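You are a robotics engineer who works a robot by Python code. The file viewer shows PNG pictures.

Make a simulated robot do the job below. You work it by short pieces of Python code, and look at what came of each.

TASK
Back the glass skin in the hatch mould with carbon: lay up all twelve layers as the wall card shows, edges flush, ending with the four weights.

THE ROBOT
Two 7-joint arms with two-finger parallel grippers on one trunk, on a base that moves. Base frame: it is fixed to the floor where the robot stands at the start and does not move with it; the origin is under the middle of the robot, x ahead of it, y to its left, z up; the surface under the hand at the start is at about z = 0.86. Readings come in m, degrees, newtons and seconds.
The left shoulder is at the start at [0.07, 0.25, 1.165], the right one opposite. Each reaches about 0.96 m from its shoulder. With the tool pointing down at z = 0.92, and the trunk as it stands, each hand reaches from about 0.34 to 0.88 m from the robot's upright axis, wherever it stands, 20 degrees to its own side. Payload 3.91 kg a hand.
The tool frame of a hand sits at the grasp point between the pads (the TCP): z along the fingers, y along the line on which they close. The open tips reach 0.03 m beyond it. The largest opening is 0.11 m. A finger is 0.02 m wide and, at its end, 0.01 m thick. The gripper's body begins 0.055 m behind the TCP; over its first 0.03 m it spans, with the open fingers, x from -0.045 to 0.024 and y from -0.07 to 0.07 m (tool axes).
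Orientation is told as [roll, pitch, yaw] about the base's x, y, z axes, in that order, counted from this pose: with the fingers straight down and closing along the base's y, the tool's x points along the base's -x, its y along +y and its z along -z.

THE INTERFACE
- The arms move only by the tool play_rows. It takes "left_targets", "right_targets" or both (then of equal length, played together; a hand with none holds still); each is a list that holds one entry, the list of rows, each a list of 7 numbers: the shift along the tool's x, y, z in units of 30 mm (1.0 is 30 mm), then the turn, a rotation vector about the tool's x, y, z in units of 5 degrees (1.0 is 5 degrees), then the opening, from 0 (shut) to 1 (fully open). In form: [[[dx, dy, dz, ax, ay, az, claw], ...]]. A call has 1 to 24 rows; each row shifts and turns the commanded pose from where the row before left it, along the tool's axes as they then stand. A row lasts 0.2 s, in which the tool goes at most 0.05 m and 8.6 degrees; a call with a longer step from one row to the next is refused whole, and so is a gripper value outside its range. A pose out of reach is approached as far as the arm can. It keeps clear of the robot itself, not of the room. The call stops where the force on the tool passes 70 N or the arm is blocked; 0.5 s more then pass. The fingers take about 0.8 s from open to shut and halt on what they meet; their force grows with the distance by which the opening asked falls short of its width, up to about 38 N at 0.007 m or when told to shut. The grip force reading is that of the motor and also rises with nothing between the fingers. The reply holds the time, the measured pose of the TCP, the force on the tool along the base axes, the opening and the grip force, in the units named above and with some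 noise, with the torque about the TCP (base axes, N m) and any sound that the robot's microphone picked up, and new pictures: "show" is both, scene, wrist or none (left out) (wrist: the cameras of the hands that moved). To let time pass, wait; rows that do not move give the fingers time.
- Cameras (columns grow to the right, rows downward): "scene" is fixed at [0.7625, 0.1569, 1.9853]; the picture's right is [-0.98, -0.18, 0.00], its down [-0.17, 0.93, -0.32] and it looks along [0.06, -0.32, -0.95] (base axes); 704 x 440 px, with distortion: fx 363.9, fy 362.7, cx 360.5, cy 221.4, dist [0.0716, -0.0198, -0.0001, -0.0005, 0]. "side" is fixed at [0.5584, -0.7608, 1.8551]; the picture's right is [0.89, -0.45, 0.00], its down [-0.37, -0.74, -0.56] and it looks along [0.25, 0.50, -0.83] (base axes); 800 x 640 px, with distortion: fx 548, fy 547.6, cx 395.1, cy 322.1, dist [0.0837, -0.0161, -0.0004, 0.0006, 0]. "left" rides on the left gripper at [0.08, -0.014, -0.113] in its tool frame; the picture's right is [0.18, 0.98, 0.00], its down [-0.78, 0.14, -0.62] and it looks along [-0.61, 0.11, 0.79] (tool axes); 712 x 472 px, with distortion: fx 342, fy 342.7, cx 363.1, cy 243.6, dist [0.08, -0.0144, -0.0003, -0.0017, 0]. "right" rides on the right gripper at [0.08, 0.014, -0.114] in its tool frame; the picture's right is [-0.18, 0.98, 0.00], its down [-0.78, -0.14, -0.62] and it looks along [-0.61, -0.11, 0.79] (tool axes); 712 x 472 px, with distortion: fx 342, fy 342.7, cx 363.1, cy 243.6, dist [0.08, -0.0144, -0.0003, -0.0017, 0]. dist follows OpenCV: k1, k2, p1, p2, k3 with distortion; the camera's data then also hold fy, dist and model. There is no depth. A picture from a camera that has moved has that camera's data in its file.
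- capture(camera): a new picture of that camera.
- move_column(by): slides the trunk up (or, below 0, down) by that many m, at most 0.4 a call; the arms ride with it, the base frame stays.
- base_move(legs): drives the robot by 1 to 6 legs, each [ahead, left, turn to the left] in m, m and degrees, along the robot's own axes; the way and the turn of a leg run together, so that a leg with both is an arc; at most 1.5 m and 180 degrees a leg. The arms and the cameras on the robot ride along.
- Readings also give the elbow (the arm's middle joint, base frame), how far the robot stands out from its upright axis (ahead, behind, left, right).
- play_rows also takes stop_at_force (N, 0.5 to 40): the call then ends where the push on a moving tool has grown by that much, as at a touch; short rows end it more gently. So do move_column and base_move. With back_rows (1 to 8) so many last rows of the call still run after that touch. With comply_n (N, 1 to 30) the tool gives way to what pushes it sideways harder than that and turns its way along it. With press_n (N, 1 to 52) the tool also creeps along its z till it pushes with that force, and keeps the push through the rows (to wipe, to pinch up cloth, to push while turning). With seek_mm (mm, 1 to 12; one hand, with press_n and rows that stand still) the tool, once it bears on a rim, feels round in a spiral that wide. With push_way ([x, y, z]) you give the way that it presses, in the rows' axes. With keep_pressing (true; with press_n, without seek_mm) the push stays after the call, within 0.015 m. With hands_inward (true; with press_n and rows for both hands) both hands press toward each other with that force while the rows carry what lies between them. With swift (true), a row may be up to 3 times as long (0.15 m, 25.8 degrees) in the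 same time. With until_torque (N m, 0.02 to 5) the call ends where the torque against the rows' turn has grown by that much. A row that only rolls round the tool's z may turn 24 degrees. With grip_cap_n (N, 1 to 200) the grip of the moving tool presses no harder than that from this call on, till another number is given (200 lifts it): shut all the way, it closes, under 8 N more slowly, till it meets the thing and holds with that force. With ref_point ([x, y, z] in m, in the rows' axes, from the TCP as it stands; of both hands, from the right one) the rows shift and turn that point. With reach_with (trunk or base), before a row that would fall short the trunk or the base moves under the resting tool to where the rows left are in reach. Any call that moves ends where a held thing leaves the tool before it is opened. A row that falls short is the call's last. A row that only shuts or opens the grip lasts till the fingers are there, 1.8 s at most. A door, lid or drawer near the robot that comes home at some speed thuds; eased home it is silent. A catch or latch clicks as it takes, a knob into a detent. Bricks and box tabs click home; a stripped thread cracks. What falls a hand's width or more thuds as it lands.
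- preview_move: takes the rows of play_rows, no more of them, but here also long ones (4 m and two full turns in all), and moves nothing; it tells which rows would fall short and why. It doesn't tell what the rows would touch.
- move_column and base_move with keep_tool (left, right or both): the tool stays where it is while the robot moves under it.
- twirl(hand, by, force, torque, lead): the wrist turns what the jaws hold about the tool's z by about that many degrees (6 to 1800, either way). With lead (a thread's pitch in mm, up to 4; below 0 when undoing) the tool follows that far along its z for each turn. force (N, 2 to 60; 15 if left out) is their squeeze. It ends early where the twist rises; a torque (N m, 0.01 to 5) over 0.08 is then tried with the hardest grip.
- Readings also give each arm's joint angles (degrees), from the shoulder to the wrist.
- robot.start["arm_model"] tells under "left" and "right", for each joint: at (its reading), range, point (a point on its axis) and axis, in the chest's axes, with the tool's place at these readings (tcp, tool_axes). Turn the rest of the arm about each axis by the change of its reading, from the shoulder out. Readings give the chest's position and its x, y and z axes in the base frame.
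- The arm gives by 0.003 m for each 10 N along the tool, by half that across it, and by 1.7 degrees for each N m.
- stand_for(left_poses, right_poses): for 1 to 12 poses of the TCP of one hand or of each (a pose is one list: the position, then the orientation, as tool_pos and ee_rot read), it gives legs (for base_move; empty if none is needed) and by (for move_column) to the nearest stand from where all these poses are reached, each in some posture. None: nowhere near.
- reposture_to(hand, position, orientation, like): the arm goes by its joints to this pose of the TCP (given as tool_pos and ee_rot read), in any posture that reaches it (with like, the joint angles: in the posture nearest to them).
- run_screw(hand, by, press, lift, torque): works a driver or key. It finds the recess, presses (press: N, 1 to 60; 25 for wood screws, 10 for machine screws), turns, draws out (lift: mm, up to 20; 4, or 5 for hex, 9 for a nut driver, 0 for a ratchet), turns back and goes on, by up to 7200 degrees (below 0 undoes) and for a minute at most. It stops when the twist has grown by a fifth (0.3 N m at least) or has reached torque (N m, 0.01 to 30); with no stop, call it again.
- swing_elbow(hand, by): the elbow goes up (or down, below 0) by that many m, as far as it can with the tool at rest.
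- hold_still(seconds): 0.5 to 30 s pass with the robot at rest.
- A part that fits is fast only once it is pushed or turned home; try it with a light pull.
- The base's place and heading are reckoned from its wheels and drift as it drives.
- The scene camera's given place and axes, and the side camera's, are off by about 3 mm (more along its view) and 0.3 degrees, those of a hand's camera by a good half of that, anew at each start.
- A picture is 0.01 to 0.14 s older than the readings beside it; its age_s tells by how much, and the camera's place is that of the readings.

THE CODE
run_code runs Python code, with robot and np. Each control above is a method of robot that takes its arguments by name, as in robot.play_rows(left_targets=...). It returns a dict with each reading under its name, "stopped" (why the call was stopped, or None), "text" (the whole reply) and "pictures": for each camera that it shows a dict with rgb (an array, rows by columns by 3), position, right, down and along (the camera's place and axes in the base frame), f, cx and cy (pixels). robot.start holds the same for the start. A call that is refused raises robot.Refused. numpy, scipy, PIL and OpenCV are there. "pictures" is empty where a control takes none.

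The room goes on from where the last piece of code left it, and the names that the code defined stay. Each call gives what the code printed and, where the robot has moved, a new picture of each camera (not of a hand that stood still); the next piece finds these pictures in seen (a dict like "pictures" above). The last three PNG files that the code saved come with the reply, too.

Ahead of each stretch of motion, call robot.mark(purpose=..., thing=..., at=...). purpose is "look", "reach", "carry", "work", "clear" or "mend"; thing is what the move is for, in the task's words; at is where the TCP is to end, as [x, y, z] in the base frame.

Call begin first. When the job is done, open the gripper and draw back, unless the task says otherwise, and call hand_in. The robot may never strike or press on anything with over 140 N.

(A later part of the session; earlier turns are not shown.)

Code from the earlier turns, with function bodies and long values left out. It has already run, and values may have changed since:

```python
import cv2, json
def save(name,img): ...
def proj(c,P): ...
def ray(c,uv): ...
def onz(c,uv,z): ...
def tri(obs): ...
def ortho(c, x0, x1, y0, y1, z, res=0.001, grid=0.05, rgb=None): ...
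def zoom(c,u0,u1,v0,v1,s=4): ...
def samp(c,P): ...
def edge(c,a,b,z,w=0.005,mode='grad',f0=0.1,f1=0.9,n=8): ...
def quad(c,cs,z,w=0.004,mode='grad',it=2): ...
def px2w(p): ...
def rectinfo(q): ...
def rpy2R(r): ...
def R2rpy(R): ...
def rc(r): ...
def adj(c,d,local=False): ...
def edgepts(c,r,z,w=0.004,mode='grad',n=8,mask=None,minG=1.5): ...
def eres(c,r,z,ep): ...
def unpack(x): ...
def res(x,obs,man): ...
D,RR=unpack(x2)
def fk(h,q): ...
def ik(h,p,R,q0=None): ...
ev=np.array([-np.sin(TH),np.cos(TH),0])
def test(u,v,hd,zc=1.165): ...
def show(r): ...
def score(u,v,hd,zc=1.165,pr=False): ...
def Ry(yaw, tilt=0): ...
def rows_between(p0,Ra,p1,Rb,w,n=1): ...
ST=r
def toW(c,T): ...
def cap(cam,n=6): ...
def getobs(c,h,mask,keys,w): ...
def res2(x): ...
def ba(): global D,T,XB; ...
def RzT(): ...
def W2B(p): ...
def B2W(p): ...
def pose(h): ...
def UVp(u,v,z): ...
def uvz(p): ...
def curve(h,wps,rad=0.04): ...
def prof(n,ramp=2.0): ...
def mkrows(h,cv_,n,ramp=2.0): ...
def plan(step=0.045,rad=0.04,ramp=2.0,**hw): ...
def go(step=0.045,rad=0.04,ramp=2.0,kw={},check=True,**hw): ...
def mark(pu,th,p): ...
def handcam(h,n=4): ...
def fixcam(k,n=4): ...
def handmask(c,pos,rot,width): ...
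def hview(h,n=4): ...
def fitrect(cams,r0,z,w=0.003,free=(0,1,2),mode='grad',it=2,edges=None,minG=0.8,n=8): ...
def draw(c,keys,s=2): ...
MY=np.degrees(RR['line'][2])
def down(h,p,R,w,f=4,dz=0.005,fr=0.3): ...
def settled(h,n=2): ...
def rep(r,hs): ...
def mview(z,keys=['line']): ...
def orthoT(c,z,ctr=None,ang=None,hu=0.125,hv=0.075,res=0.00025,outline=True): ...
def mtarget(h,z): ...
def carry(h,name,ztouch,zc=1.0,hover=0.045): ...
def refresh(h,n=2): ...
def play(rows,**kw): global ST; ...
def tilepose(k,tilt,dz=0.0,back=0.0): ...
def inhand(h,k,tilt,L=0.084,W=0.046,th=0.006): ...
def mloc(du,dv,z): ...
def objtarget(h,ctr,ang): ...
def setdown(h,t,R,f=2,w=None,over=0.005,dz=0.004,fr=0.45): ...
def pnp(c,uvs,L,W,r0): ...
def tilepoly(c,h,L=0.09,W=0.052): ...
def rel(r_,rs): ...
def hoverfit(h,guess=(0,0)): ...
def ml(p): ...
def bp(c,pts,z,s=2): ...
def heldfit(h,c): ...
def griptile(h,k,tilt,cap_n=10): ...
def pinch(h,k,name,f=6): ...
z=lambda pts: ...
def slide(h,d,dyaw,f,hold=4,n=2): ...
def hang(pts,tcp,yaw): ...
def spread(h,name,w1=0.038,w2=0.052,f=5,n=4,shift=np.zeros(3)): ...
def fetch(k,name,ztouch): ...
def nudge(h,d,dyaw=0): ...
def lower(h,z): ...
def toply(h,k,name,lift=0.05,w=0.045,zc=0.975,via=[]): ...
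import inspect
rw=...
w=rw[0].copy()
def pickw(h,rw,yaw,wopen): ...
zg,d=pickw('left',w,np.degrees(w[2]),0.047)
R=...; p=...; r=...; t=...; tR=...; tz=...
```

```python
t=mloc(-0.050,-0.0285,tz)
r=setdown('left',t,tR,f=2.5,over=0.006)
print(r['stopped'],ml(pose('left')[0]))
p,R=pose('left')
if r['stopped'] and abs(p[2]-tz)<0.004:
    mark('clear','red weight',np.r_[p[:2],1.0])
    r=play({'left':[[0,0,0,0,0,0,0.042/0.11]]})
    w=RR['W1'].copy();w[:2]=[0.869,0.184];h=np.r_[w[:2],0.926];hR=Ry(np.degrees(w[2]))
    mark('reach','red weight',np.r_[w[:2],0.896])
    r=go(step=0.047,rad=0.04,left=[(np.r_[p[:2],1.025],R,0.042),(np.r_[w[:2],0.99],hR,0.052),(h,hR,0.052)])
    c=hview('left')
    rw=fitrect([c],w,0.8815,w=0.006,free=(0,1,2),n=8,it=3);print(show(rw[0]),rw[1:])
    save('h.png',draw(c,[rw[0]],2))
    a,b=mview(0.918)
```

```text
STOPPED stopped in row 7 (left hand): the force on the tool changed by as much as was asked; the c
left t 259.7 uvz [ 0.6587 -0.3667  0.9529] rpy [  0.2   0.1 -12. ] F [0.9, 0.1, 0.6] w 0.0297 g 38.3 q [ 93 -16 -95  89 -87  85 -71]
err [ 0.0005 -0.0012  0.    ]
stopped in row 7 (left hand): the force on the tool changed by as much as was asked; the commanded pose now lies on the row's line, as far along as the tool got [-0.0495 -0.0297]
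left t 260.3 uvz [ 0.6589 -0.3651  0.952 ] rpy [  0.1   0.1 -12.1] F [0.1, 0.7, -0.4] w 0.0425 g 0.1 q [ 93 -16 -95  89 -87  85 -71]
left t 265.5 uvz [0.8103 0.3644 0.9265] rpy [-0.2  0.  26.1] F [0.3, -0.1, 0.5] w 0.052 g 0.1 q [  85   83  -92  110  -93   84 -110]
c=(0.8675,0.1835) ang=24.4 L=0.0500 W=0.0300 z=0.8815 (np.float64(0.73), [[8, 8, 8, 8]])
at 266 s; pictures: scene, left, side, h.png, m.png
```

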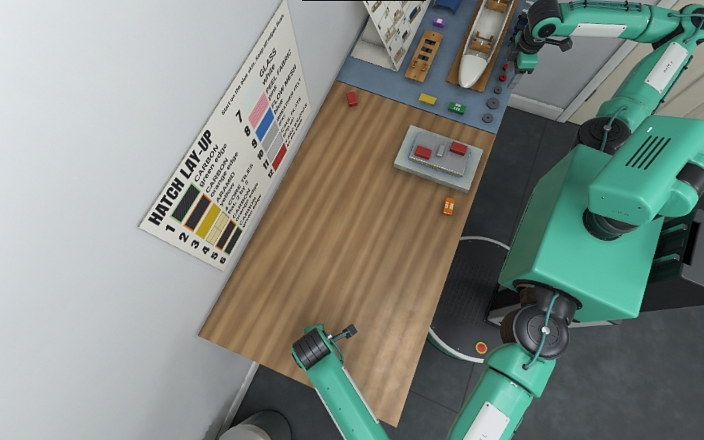

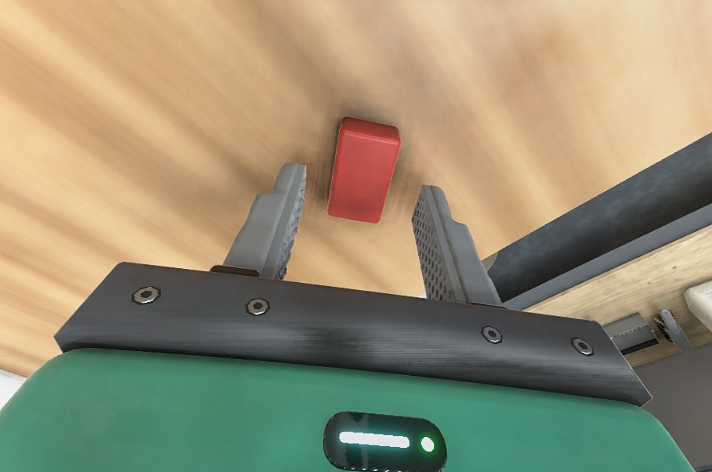

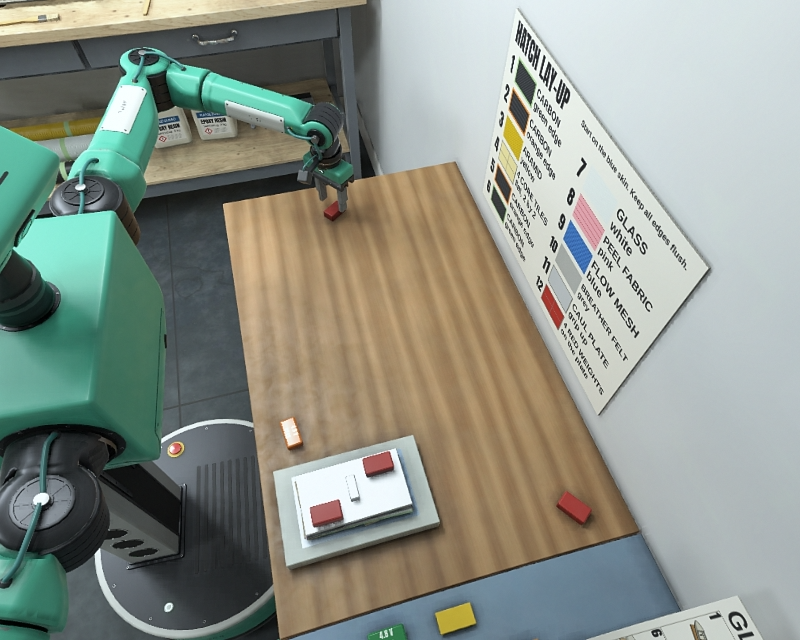

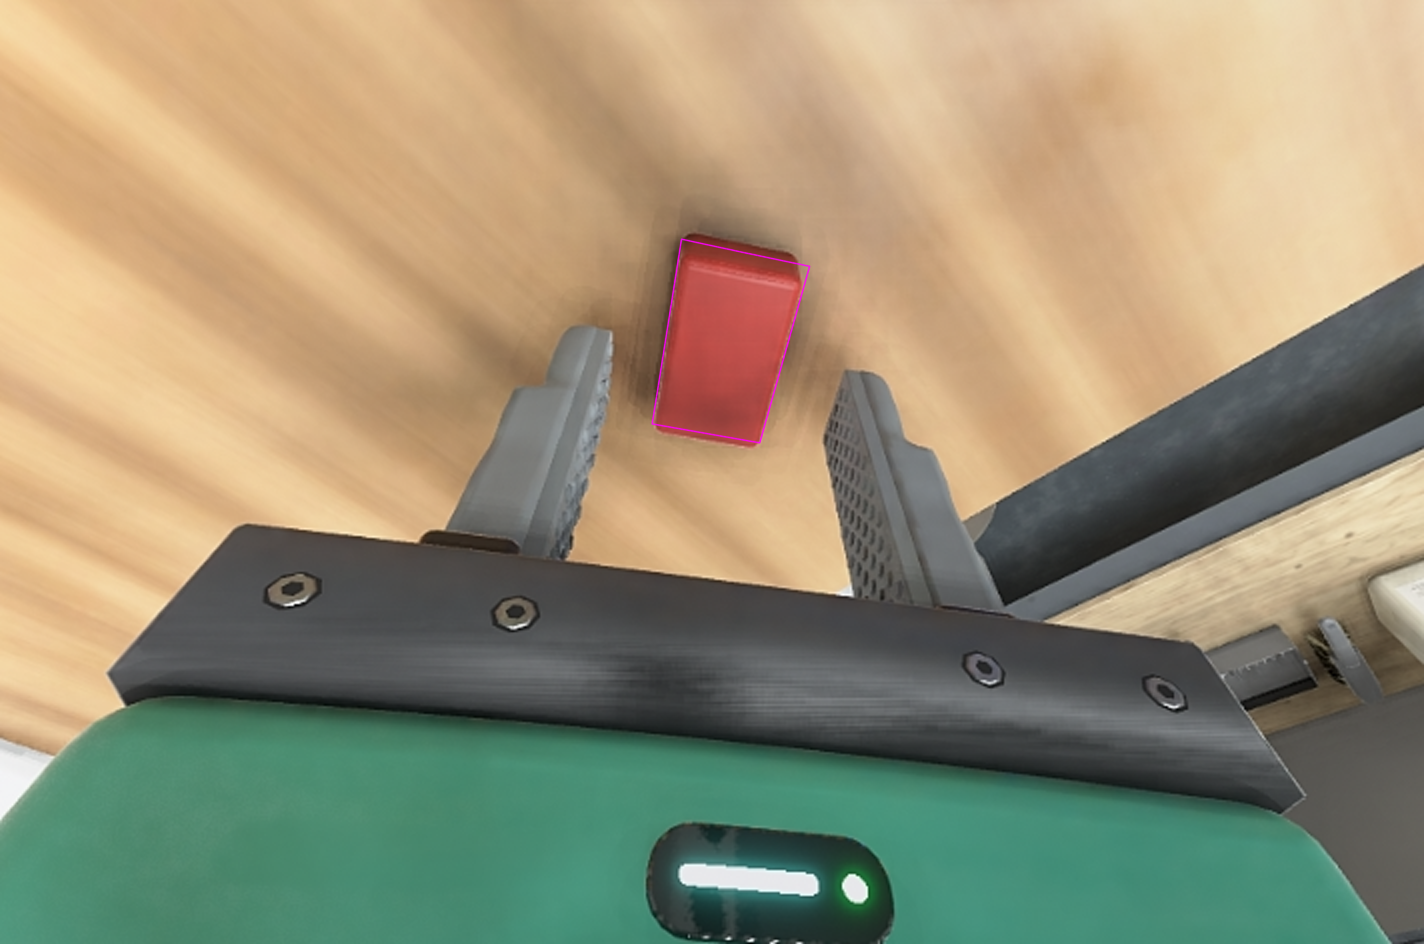

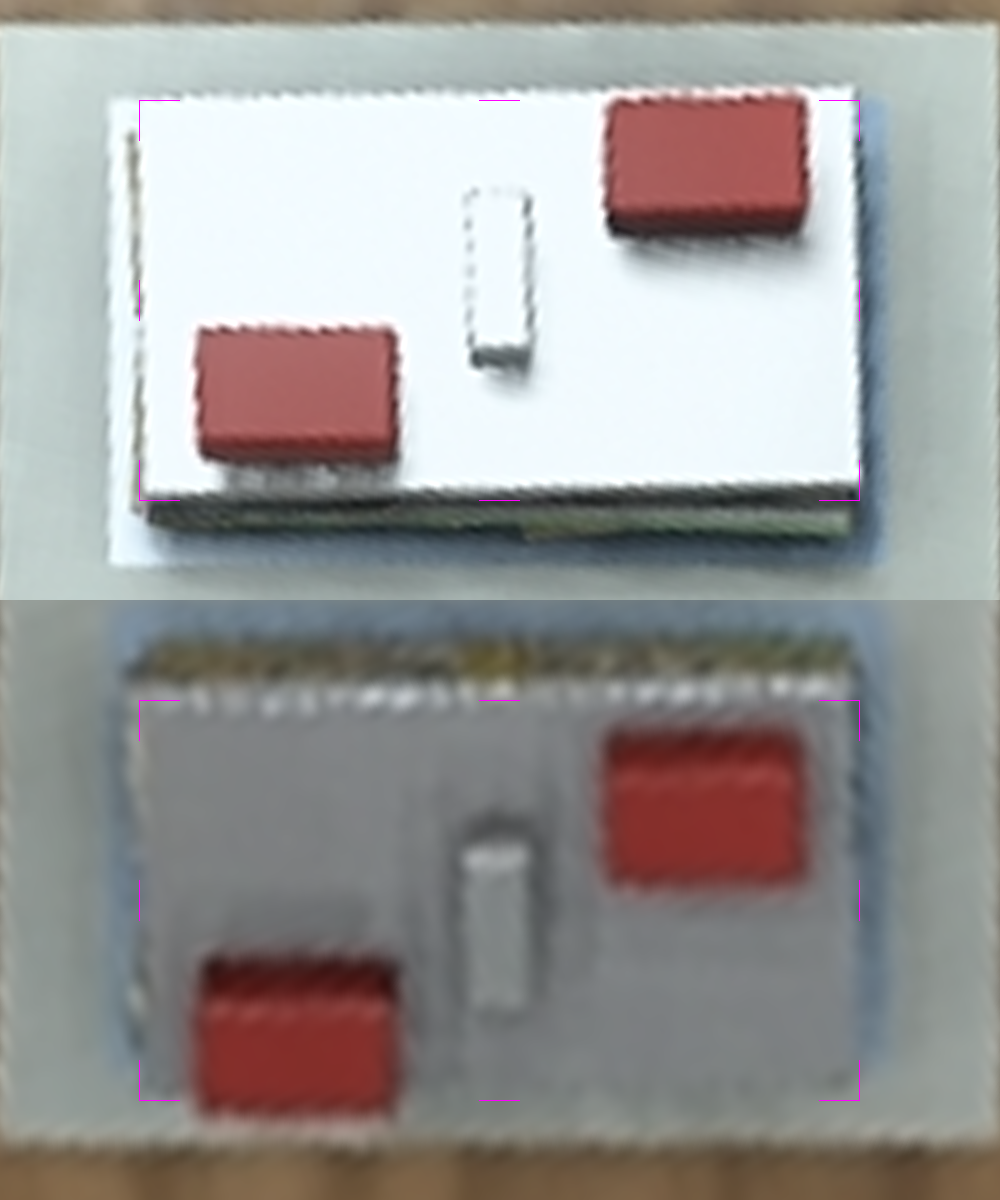

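```python
w=rw[0].copy();w[:2]+=0.003*np.array([np.cos(w[2]),np.sin(w[2])])
zg,d=pickw('left',w,np.degrees(w[2]),0.047)
if zg and 0.024<ST['left_width']<0.034:
    p,R=pose('left');tz=zg+(0.919-0.862)
    t=mloc(-0.050+d[0],0.029,tz);tR=Ry(MY+0.3)
    mark('carry','red weight',t)
    r=go(step=0.047,rad=0.05,left=[(np.r_[p[:2],1.0],R,0),(np.r_[t[:2],1.03],tR,0),(np.r_[t[:2],tz+0.028],tR,0)])
    print(ml(pose('left')[0]),tz)
    c=hview('left');save('h.png',draw(c,[np.r_[RR['line'][:3],0.18,0.1,0.9185]],2))
# reach options for the right hand at the last weight (nothing moves)
w4=RR['W4'].copy()
for yaw in (23,-67):
    rows=plan(0.047,0.04,2.0,right=[(np.r_[w4[:2],1.03],Ry(yaw),0.07),(np.r_[w4[:2],0.896],Ry(yaw),0.07)])
    print(yaw,len(rows['right']),robot.preview_move(right_targets=[rows['right']])['text'][:400])
print(ST['right_joints'] if 'right_joints' in ST else [k for k in ST])
```

```text
left t 267.3 uvz [0.8107 0.3626 0.8952] rpy [-0.1  0.2 24.6] F [-0.4, -0.3, -0.3] w 0.0469 g 0.1 q [  86   82  -97  110  -94   80 -112]
err [-0.0009 -0.0019 -0.0008]
left t 267.8 uvz [0.8098 0.3641 0.8968] rpy [ 0.2 -0.1 24.7] F [-0.5, -0.5, 0.3] w 0.0299 g 37.6 q [  86   82  -97  110  -94   80 -111]
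obj in tool [-0.0017 -0.0007  0.0008]
left t 272.8 uvz [ 0.6525 -0.3093  0.9808] rpy [  0.   -0.1 -11.9] F [0.1, -0.8, -2.3] w 0.0295 g 37.9 q [ 95  -9 -92 100 -86  86 -67]
[-0.0553  0.0278] 0.9538116332922627
23 15 every row is in reach
-67 15 every row is in reach
['stopped', 'text', 'time_s', 'left_tool_pos', 'left_ee_rot', 'left_ft_force', 'left_wrist_torque', 'left_width', 'left_grasp_force', 'left_joint angles', 'left_elbow', 'right_tool_pos', 'right_ee_rot', 'right_ft_force', 'right_wrist_torque', 'right_width', 'right_grasp_force', 'right_joint angles', 'right_elbow', "left joints allow a turn about the tool's z of", 'trunk travel left (down, up)', 'robot x, y, heading', 'stands out', 'chest position', 'chest axes', 'pictures']
at 273 s; pictures: scene, left, side, h.png
```

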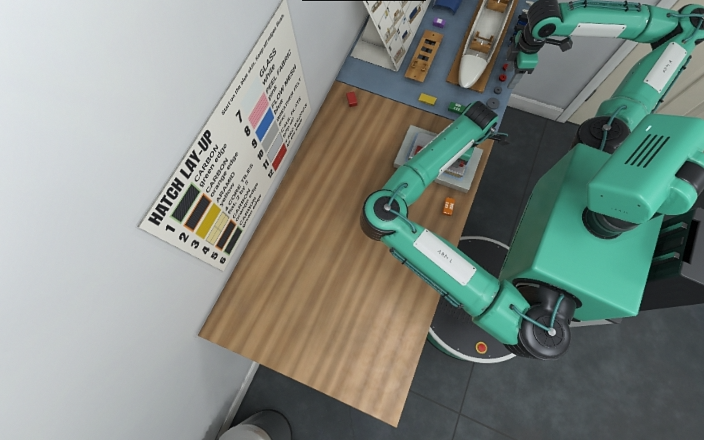

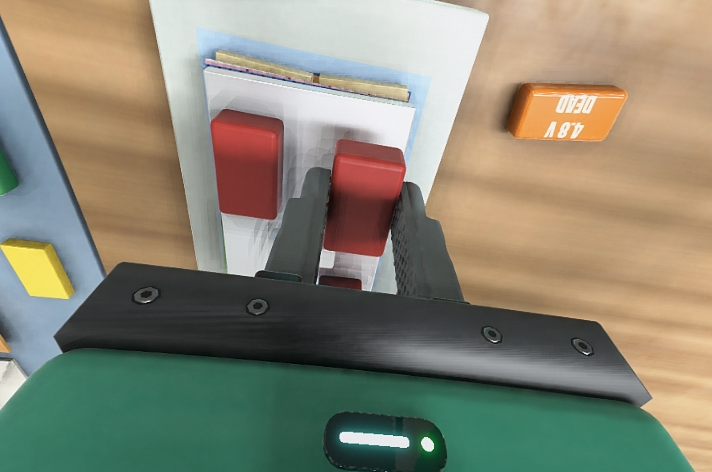

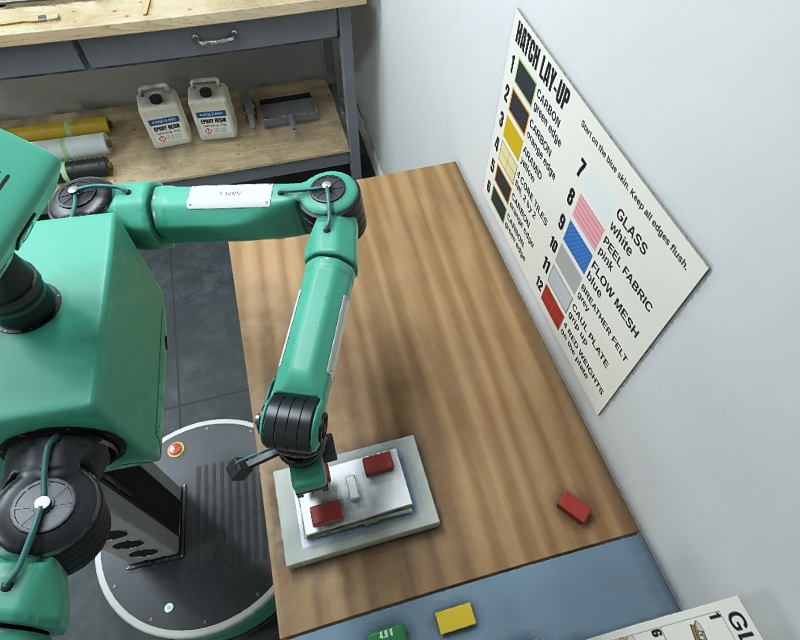

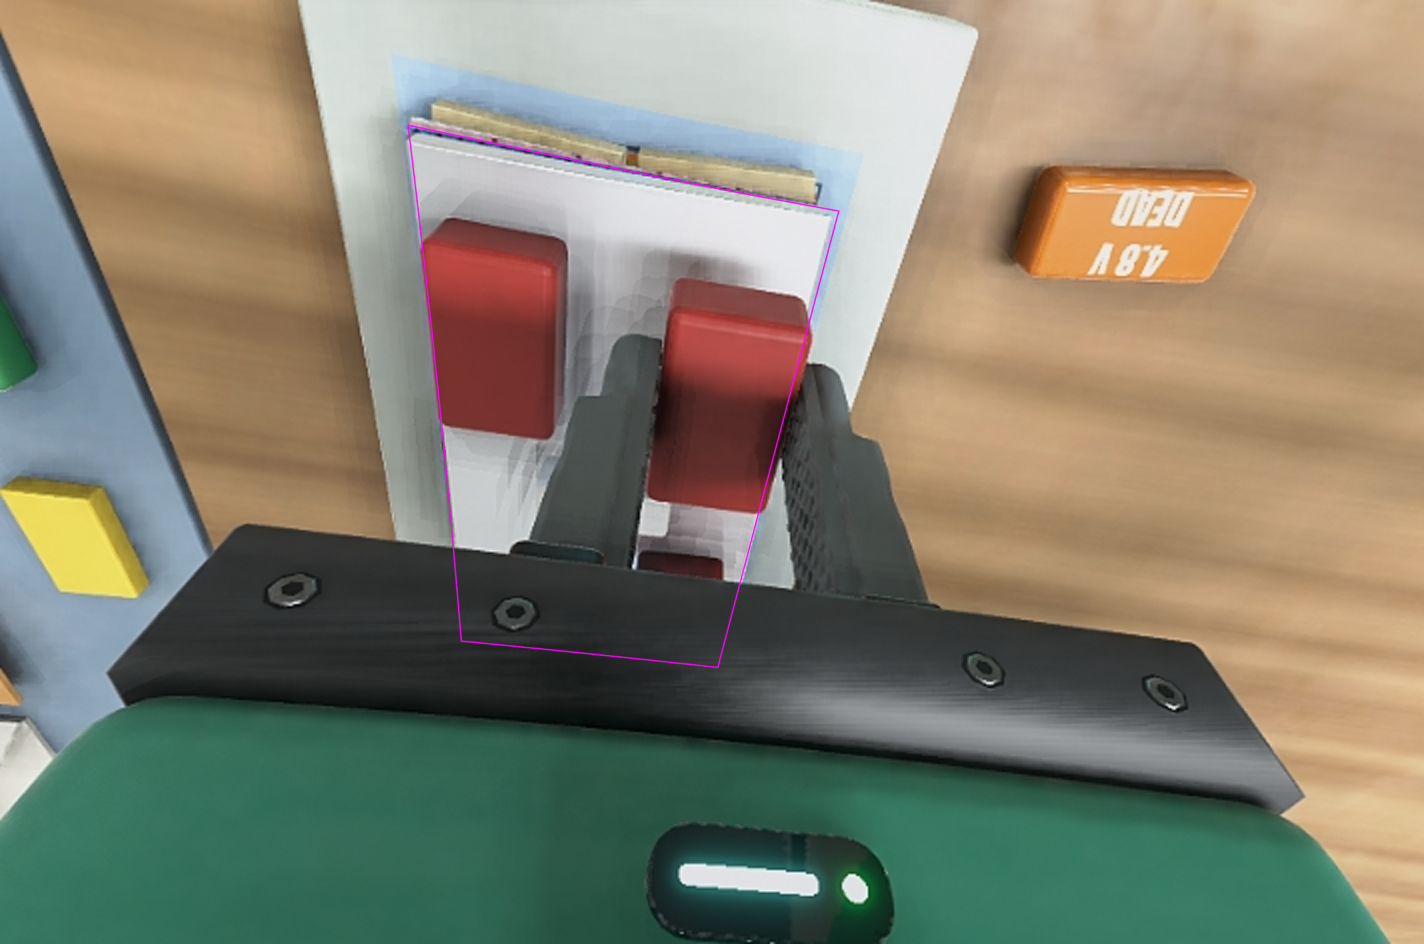

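```python
t=mloc(-0.0505,0.0275,tz)
r=setdown('left',t,tR,f=2.5,over=0.006)
print(r['stopped'],ml(pose('left')[0]))
p,R=pose('left')
if r['stopped'] and abs(p[2]-tz)<0.004:
    mark('clear','red weight',np.r_[p[:2],1.0])
    r=play({'left':[[0,0,0,0,0,0,0.040/0.11]]})
    print(ml(pose('left')[0]))
a=fixcam('side');b=fixcam('scene')
save('z1.png',cv2.resize(b['rgb'][0:140,310:540],None,fx=5,fy=5,interpolation=cv2.INTER_CUBIC))
save('z2.png',cv2.resize(a['rgb'][470:640,500:800],None,fx=4,fy=4,interpolation=cv2.INTER_CUBIC))
print(ST['right_joint angles'],ST['right_elbow'],ST['right_tool_pos'])
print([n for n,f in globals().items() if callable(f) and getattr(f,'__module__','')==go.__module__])
```

```text
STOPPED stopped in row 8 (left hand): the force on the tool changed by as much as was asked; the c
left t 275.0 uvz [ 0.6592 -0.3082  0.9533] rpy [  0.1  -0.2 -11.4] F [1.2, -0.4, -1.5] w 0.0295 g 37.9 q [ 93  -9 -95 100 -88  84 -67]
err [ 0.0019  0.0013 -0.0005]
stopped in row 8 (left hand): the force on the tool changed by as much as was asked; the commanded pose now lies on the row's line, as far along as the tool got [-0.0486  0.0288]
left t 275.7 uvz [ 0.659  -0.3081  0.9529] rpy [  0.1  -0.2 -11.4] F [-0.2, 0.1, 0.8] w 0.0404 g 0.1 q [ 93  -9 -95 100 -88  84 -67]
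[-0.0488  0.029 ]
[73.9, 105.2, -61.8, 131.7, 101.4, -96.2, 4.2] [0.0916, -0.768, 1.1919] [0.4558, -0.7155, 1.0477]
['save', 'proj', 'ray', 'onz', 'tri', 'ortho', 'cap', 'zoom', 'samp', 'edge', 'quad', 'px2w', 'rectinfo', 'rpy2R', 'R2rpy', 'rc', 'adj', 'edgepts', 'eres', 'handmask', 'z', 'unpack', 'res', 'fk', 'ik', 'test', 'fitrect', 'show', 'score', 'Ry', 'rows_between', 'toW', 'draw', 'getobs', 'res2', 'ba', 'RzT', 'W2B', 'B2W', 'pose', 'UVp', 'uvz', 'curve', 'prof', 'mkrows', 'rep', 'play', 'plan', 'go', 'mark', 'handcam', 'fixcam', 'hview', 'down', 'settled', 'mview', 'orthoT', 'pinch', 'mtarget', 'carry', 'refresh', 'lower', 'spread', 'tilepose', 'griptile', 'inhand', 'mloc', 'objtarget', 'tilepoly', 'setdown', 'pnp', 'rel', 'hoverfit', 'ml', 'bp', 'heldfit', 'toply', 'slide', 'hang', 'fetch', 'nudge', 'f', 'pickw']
at 276 s; pictures: scene, left, side, z1.png, z2.png
```

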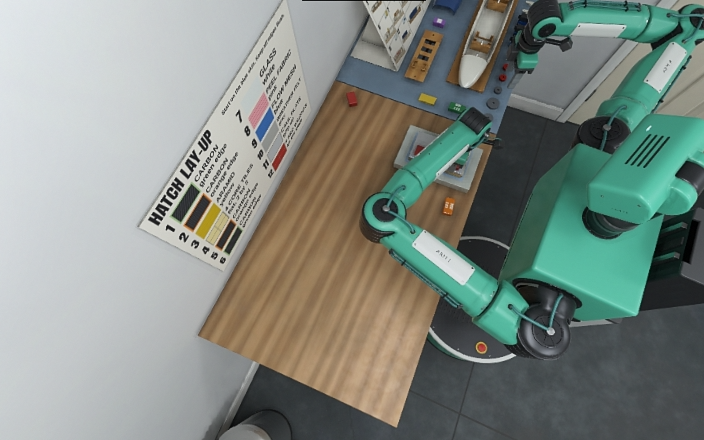

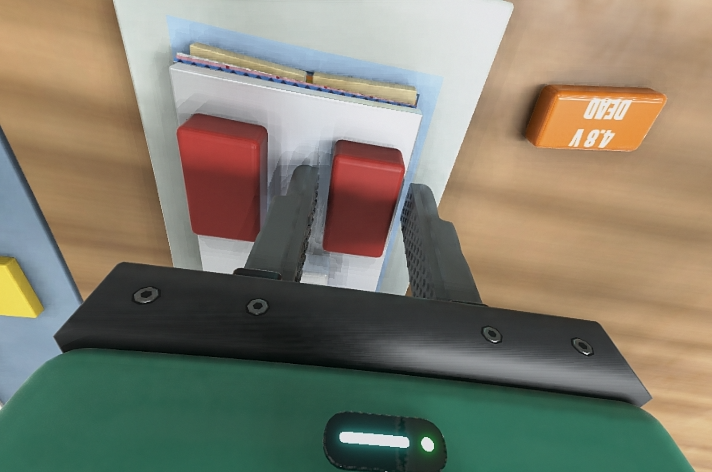

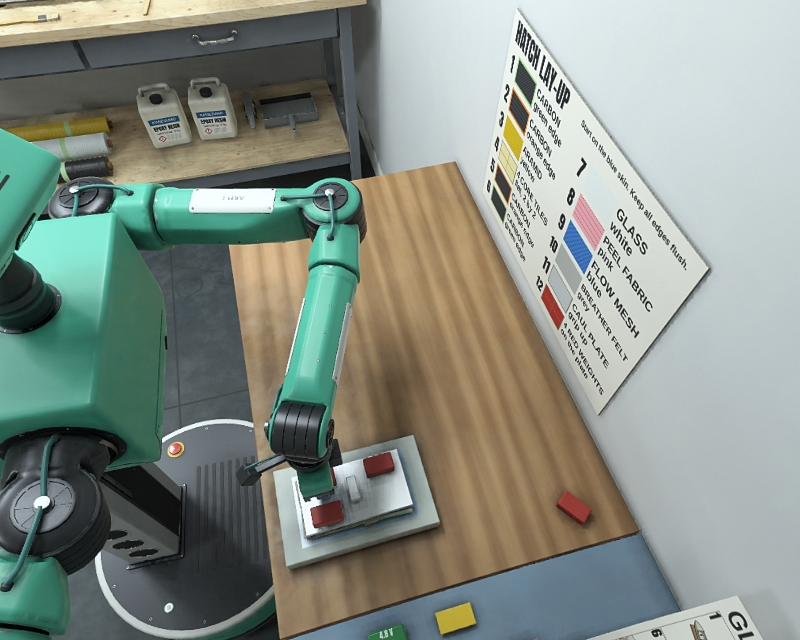

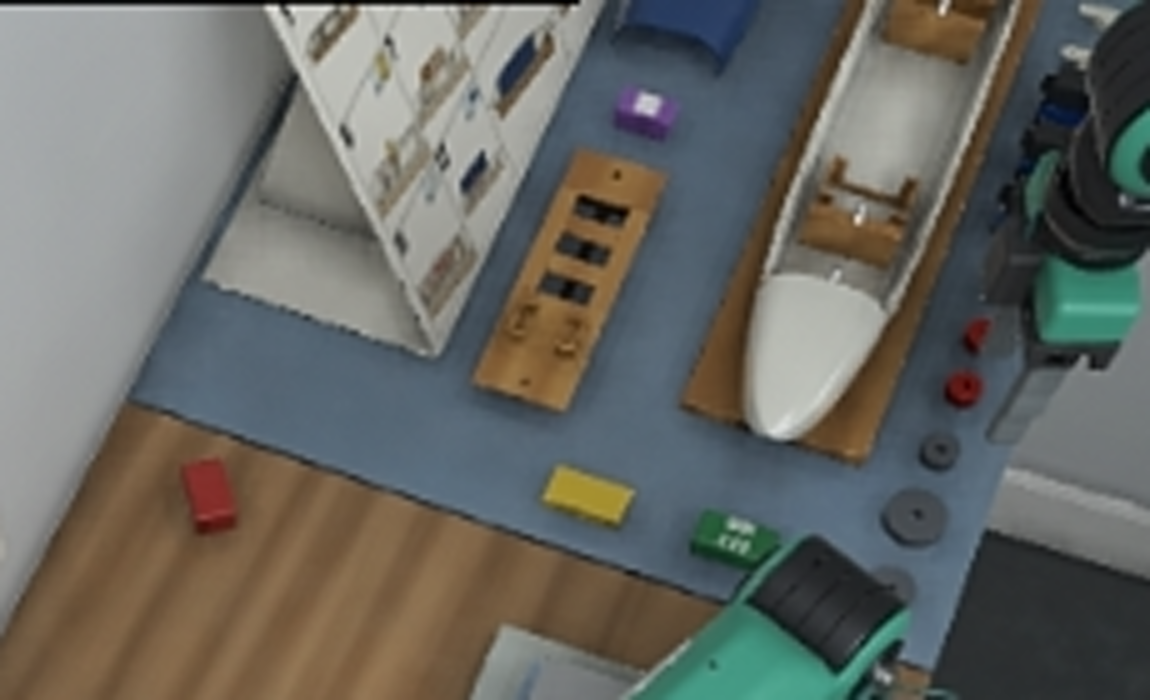

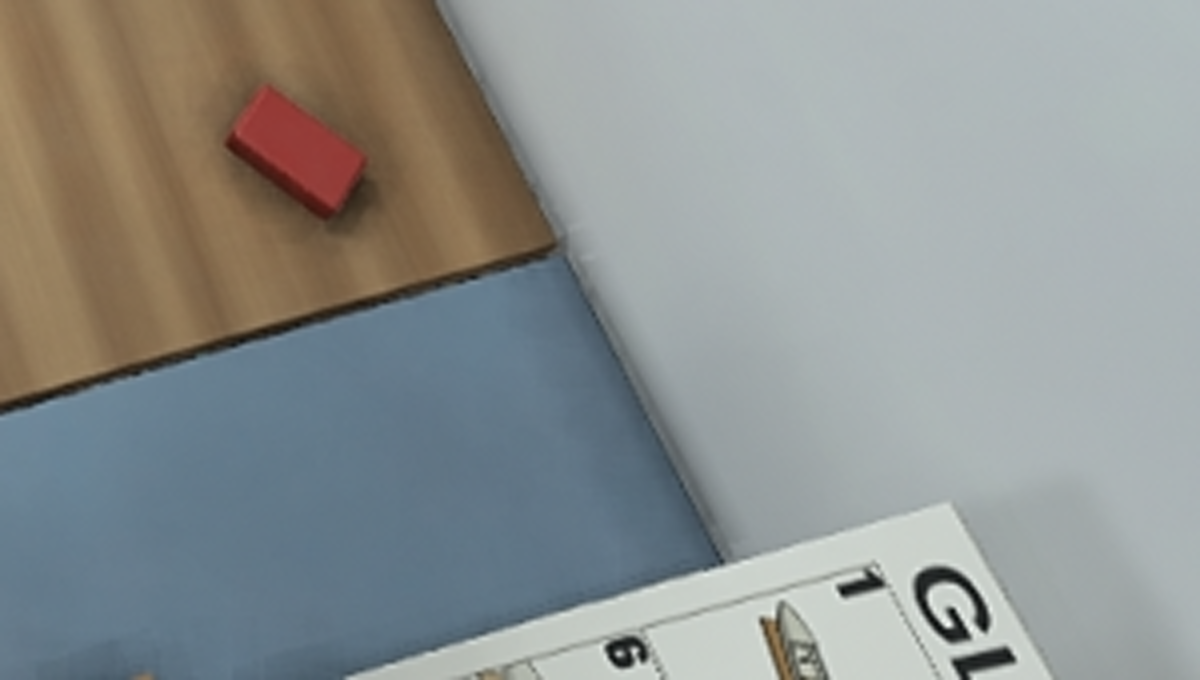

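```python
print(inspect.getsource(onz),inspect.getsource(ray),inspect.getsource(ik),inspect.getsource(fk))
def rayw(c,uv):
    return np.array(ray(c,np.array(uv,float))).reshape(-1)
d1=rayw(b,[397.4,71.2]);P=b['position']+d1*(0.862-b['position'][2])/d1[2];print('base corner',uvz(P))
vv=uvz(P)[1]
d2=rayw(a,[737.5,595.5]);s=(vv-uvz(a['position'])[1])/(d2[:2]@ev[:2]);print('top corner',uvz(a['position']+s*d2))
print('W4',uvz(np.r_[RR['W4'][:2],0.88]))
r4=fitrect([a,b],RR['W4'],0.8815,w=0.004,free=(0,1,2),n=8,it=3);print(show(r4[0]),r4[1:])
rows=plan(0.047,0.04,2.0,right=[(np.r_[w4[:2],1.03],Ry(-67),0.07),(np.r_[w4[:2],0.896],Ry(-67),0.07)])
print(robot.preview_move(right_targets=[rows['right']])['text'])
save('z2.png',draw(a,[r4[0]],4)[1880:2200,2100:2500])
```

```text
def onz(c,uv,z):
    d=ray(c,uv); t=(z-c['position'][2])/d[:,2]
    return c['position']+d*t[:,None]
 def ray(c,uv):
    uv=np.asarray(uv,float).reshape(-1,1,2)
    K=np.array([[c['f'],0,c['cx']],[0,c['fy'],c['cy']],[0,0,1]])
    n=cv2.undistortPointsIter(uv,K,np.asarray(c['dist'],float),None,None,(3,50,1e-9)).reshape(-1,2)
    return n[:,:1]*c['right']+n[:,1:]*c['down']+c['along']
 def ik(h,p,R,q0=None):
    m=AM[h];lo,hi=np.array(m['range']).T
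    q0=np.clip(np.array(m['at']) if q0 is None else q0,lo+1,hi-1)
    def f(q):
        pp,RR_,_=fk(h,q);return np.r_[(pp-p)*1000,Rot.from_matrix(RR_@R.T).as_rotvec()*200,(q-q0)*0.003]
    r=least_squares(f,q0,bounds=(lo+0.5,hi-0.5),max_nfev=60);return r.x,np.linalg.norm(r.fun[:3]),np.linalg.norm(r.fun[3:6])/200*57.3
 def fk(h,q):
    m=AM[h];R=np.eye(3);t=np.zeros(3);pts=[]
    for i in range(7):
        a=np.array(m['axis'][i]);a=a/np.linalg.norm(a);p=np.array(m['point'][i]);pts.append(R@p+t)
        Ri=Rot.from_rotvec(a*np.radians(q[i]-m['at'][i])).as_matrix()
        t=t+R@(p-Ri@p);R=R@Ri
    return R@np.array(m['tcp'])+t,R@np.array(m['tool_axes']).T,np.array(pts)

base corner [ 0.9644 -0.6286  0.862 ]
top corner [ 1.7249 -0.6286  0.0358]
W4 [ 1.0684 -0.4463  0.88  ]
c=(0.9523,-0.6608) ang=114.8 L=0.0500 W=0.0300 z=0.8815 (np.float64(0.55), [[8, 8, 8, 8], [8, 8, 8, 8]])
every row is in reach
at 276 s; pictures: scene, side, z2.png
```

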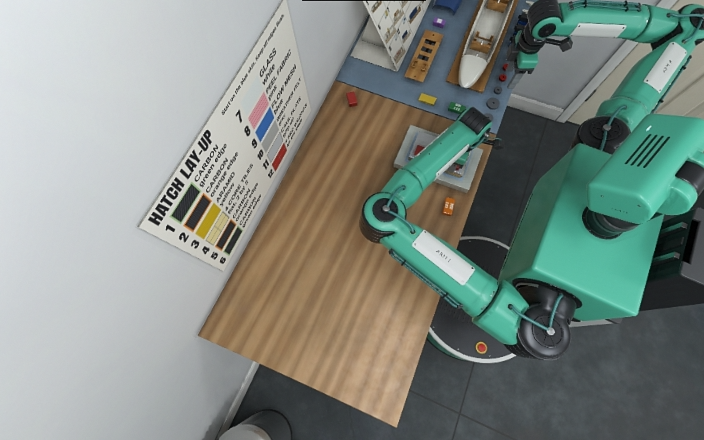

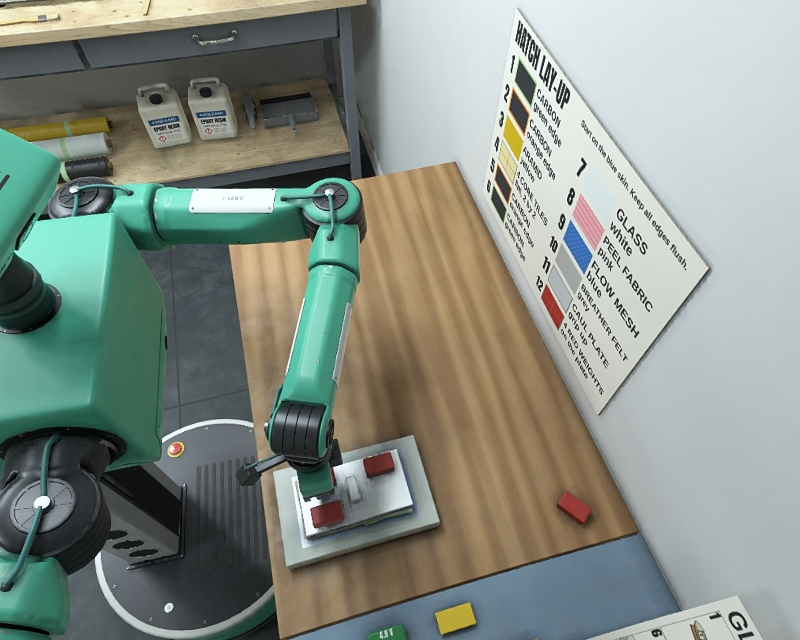

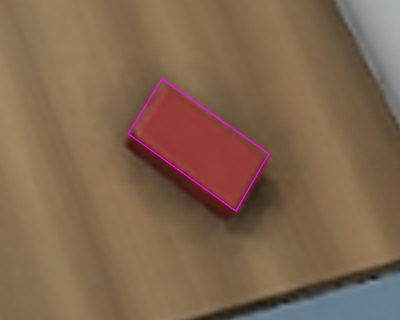

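```python
p,R=pose('left')
w=r4[0].copy();yaw4=np.degrees(w[2])-180;hR=Ry(yaw4);h=np.r_[w[:2],0.926]
PARKL=UVp(0.66,0.0,1.08)
mark('reach','red weight',np.r_[w[:2],0.896])
r=go(step=0.045,rad=0.04,left=[(np.r_[p[:2],1.05],R,0.040),(PARKL,R,0.08)],right=[(np.r_[w[:2],1.01],hR,0.052),(h,hR,0.052)])
c=hview('right')
rw=fitrect([c],w,0.8815,w=0.004,free=(0,1,2),n=8,it=3);print(show(rw[0]),rw[1:])
save('h.png',draw(c,[rw[0]],2))
a,b=mview(0.918)
```

```text
left t 280.5 uvz [ 0.6596 -0.0013  1.0791] rpy [  0.1   0.1 -11.5] F [0.2, -0.4, 1.0] w 0.0795 g 0.1 q [100  38 -78 136 -71  96 -76]
right t 280.5 uvz [ 1.0708 -0.444   0.927 ] rpy [ -0.3   0.3 -65.1] F [-0.8, -0.3, 0.0] w 0.0544 g 0.1 q [ 78  26 -69  49  72 -95  70]
c=(0.9555,-0.6595) ang=113.7 L=0.0500 W=0.0300 z=0.8815 (np.float64(0.61), [[8, 8, 8, 8]])
at 281 s; pictures: scene, right, left, side, h.png, m.png
```

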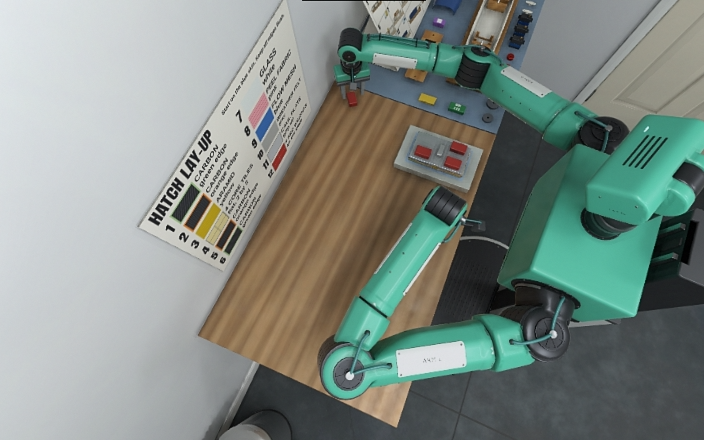

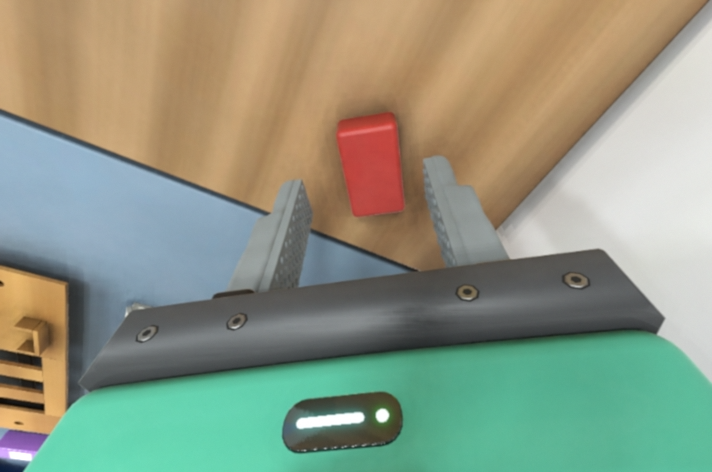

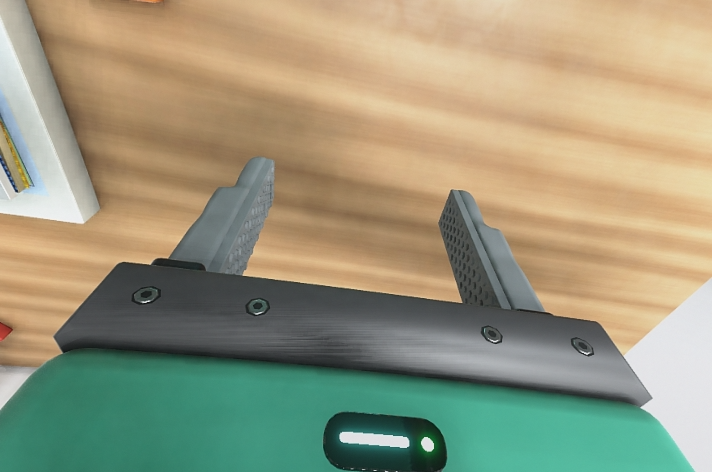

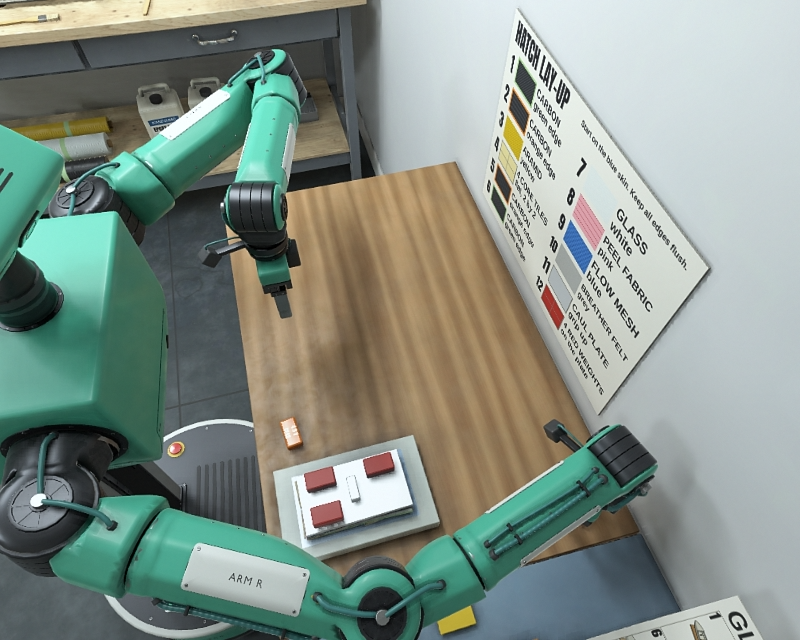

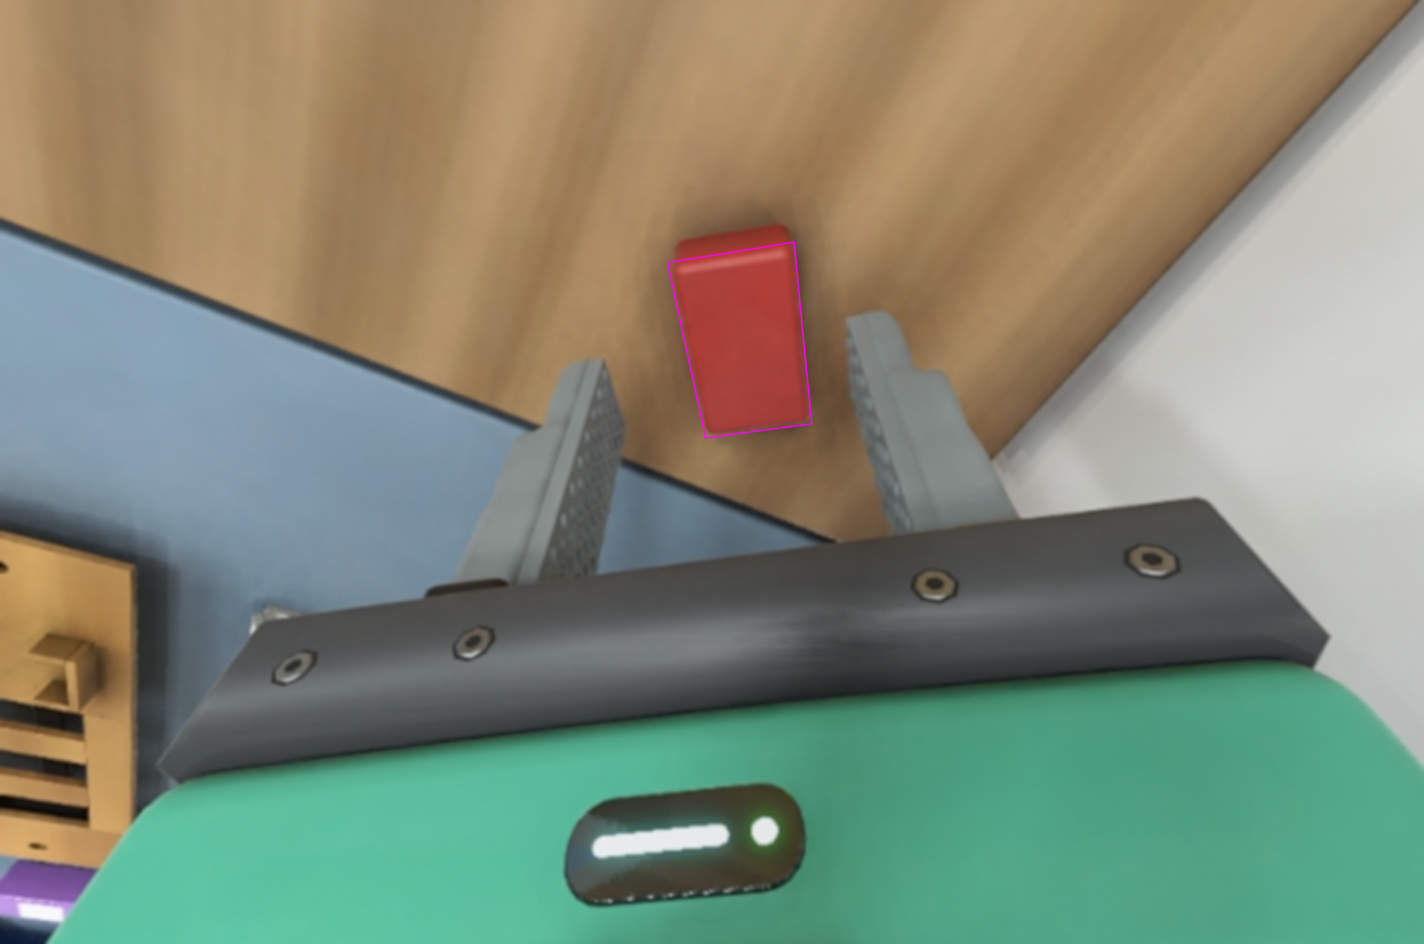

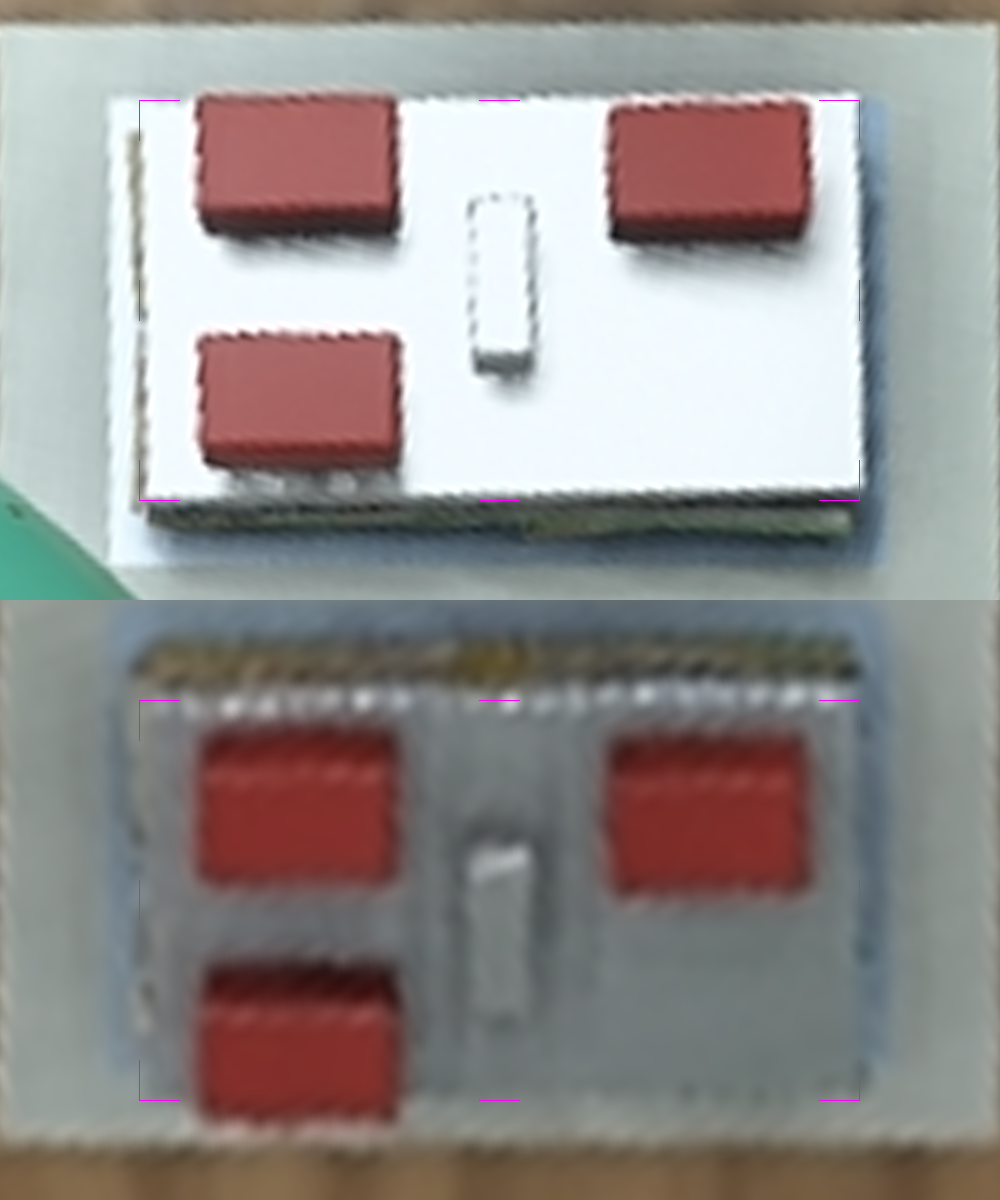

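```python
w=rw[0].copy()
zg,d=pickw('right',w,np.degrees(w[2])-180,0.047)
if zg and 0.024<ST['right_width']<0.034:
    p,R=pose('right');tz=zg+(0.918-0.862)
    t=mloc(0.053+d[0],-0.0275,tz);tR=Ry(MY+0.3)
    mark('carry','red weight',t)
    r=go(step=0.045,rad=0.05,right=[(np.r_[p[:2],1.0],R,0),(np.r_[t[:2],1.03],tR,0),(np.r_[t[:2],tz+0.028],tR,0)])
    print(ml(pose('right')[0]),tz)
    c=hview('right');save('h.png',draw(c,[np.r_[RR['line'][:3],0.18,0.1,0.918],np.r_[mloc(0.052,0.026,0)[:2],RR['line'][2],0.05,0.03,0.938]],2))
    a,b=mview(0.918)
```

```text
right t 282.3 uvz [ 1.073  -0.4431  0.896 ] rpy [  0.1  -0.1 -66.3] F [-1.0, -0.2, -1.0] w 0.047 g 0.1 q [ 76  26 -69  48  71 -92  70]
err [-0.0002 -0.0005 -0.    ]
right t 283.1 uvz [ 1.0724 -0.4434  0.897 ] rpy [ -0.1  -0.1 -66.2] F [0.8, -0.7, 0.3] w 0.0295 g 38.0 q [ 76  26 -69  48  71 -92  70]
obj in tool [0.0001 0.0011 0.001 ]
right t 286.0 uvz [ 0.7593 -0.3615  0.9765] rpy [ -0.3   0.1 -11.9] F [-0.3, 0.9, -3.2] w 0.0294 g 38.2 q [ 77  55 -73 124  86 -99  64]
[ 0.0512 -0.0251] 0.9529534837351903
at 286 s; pictures: scene, right, side, h.png, m.png
```

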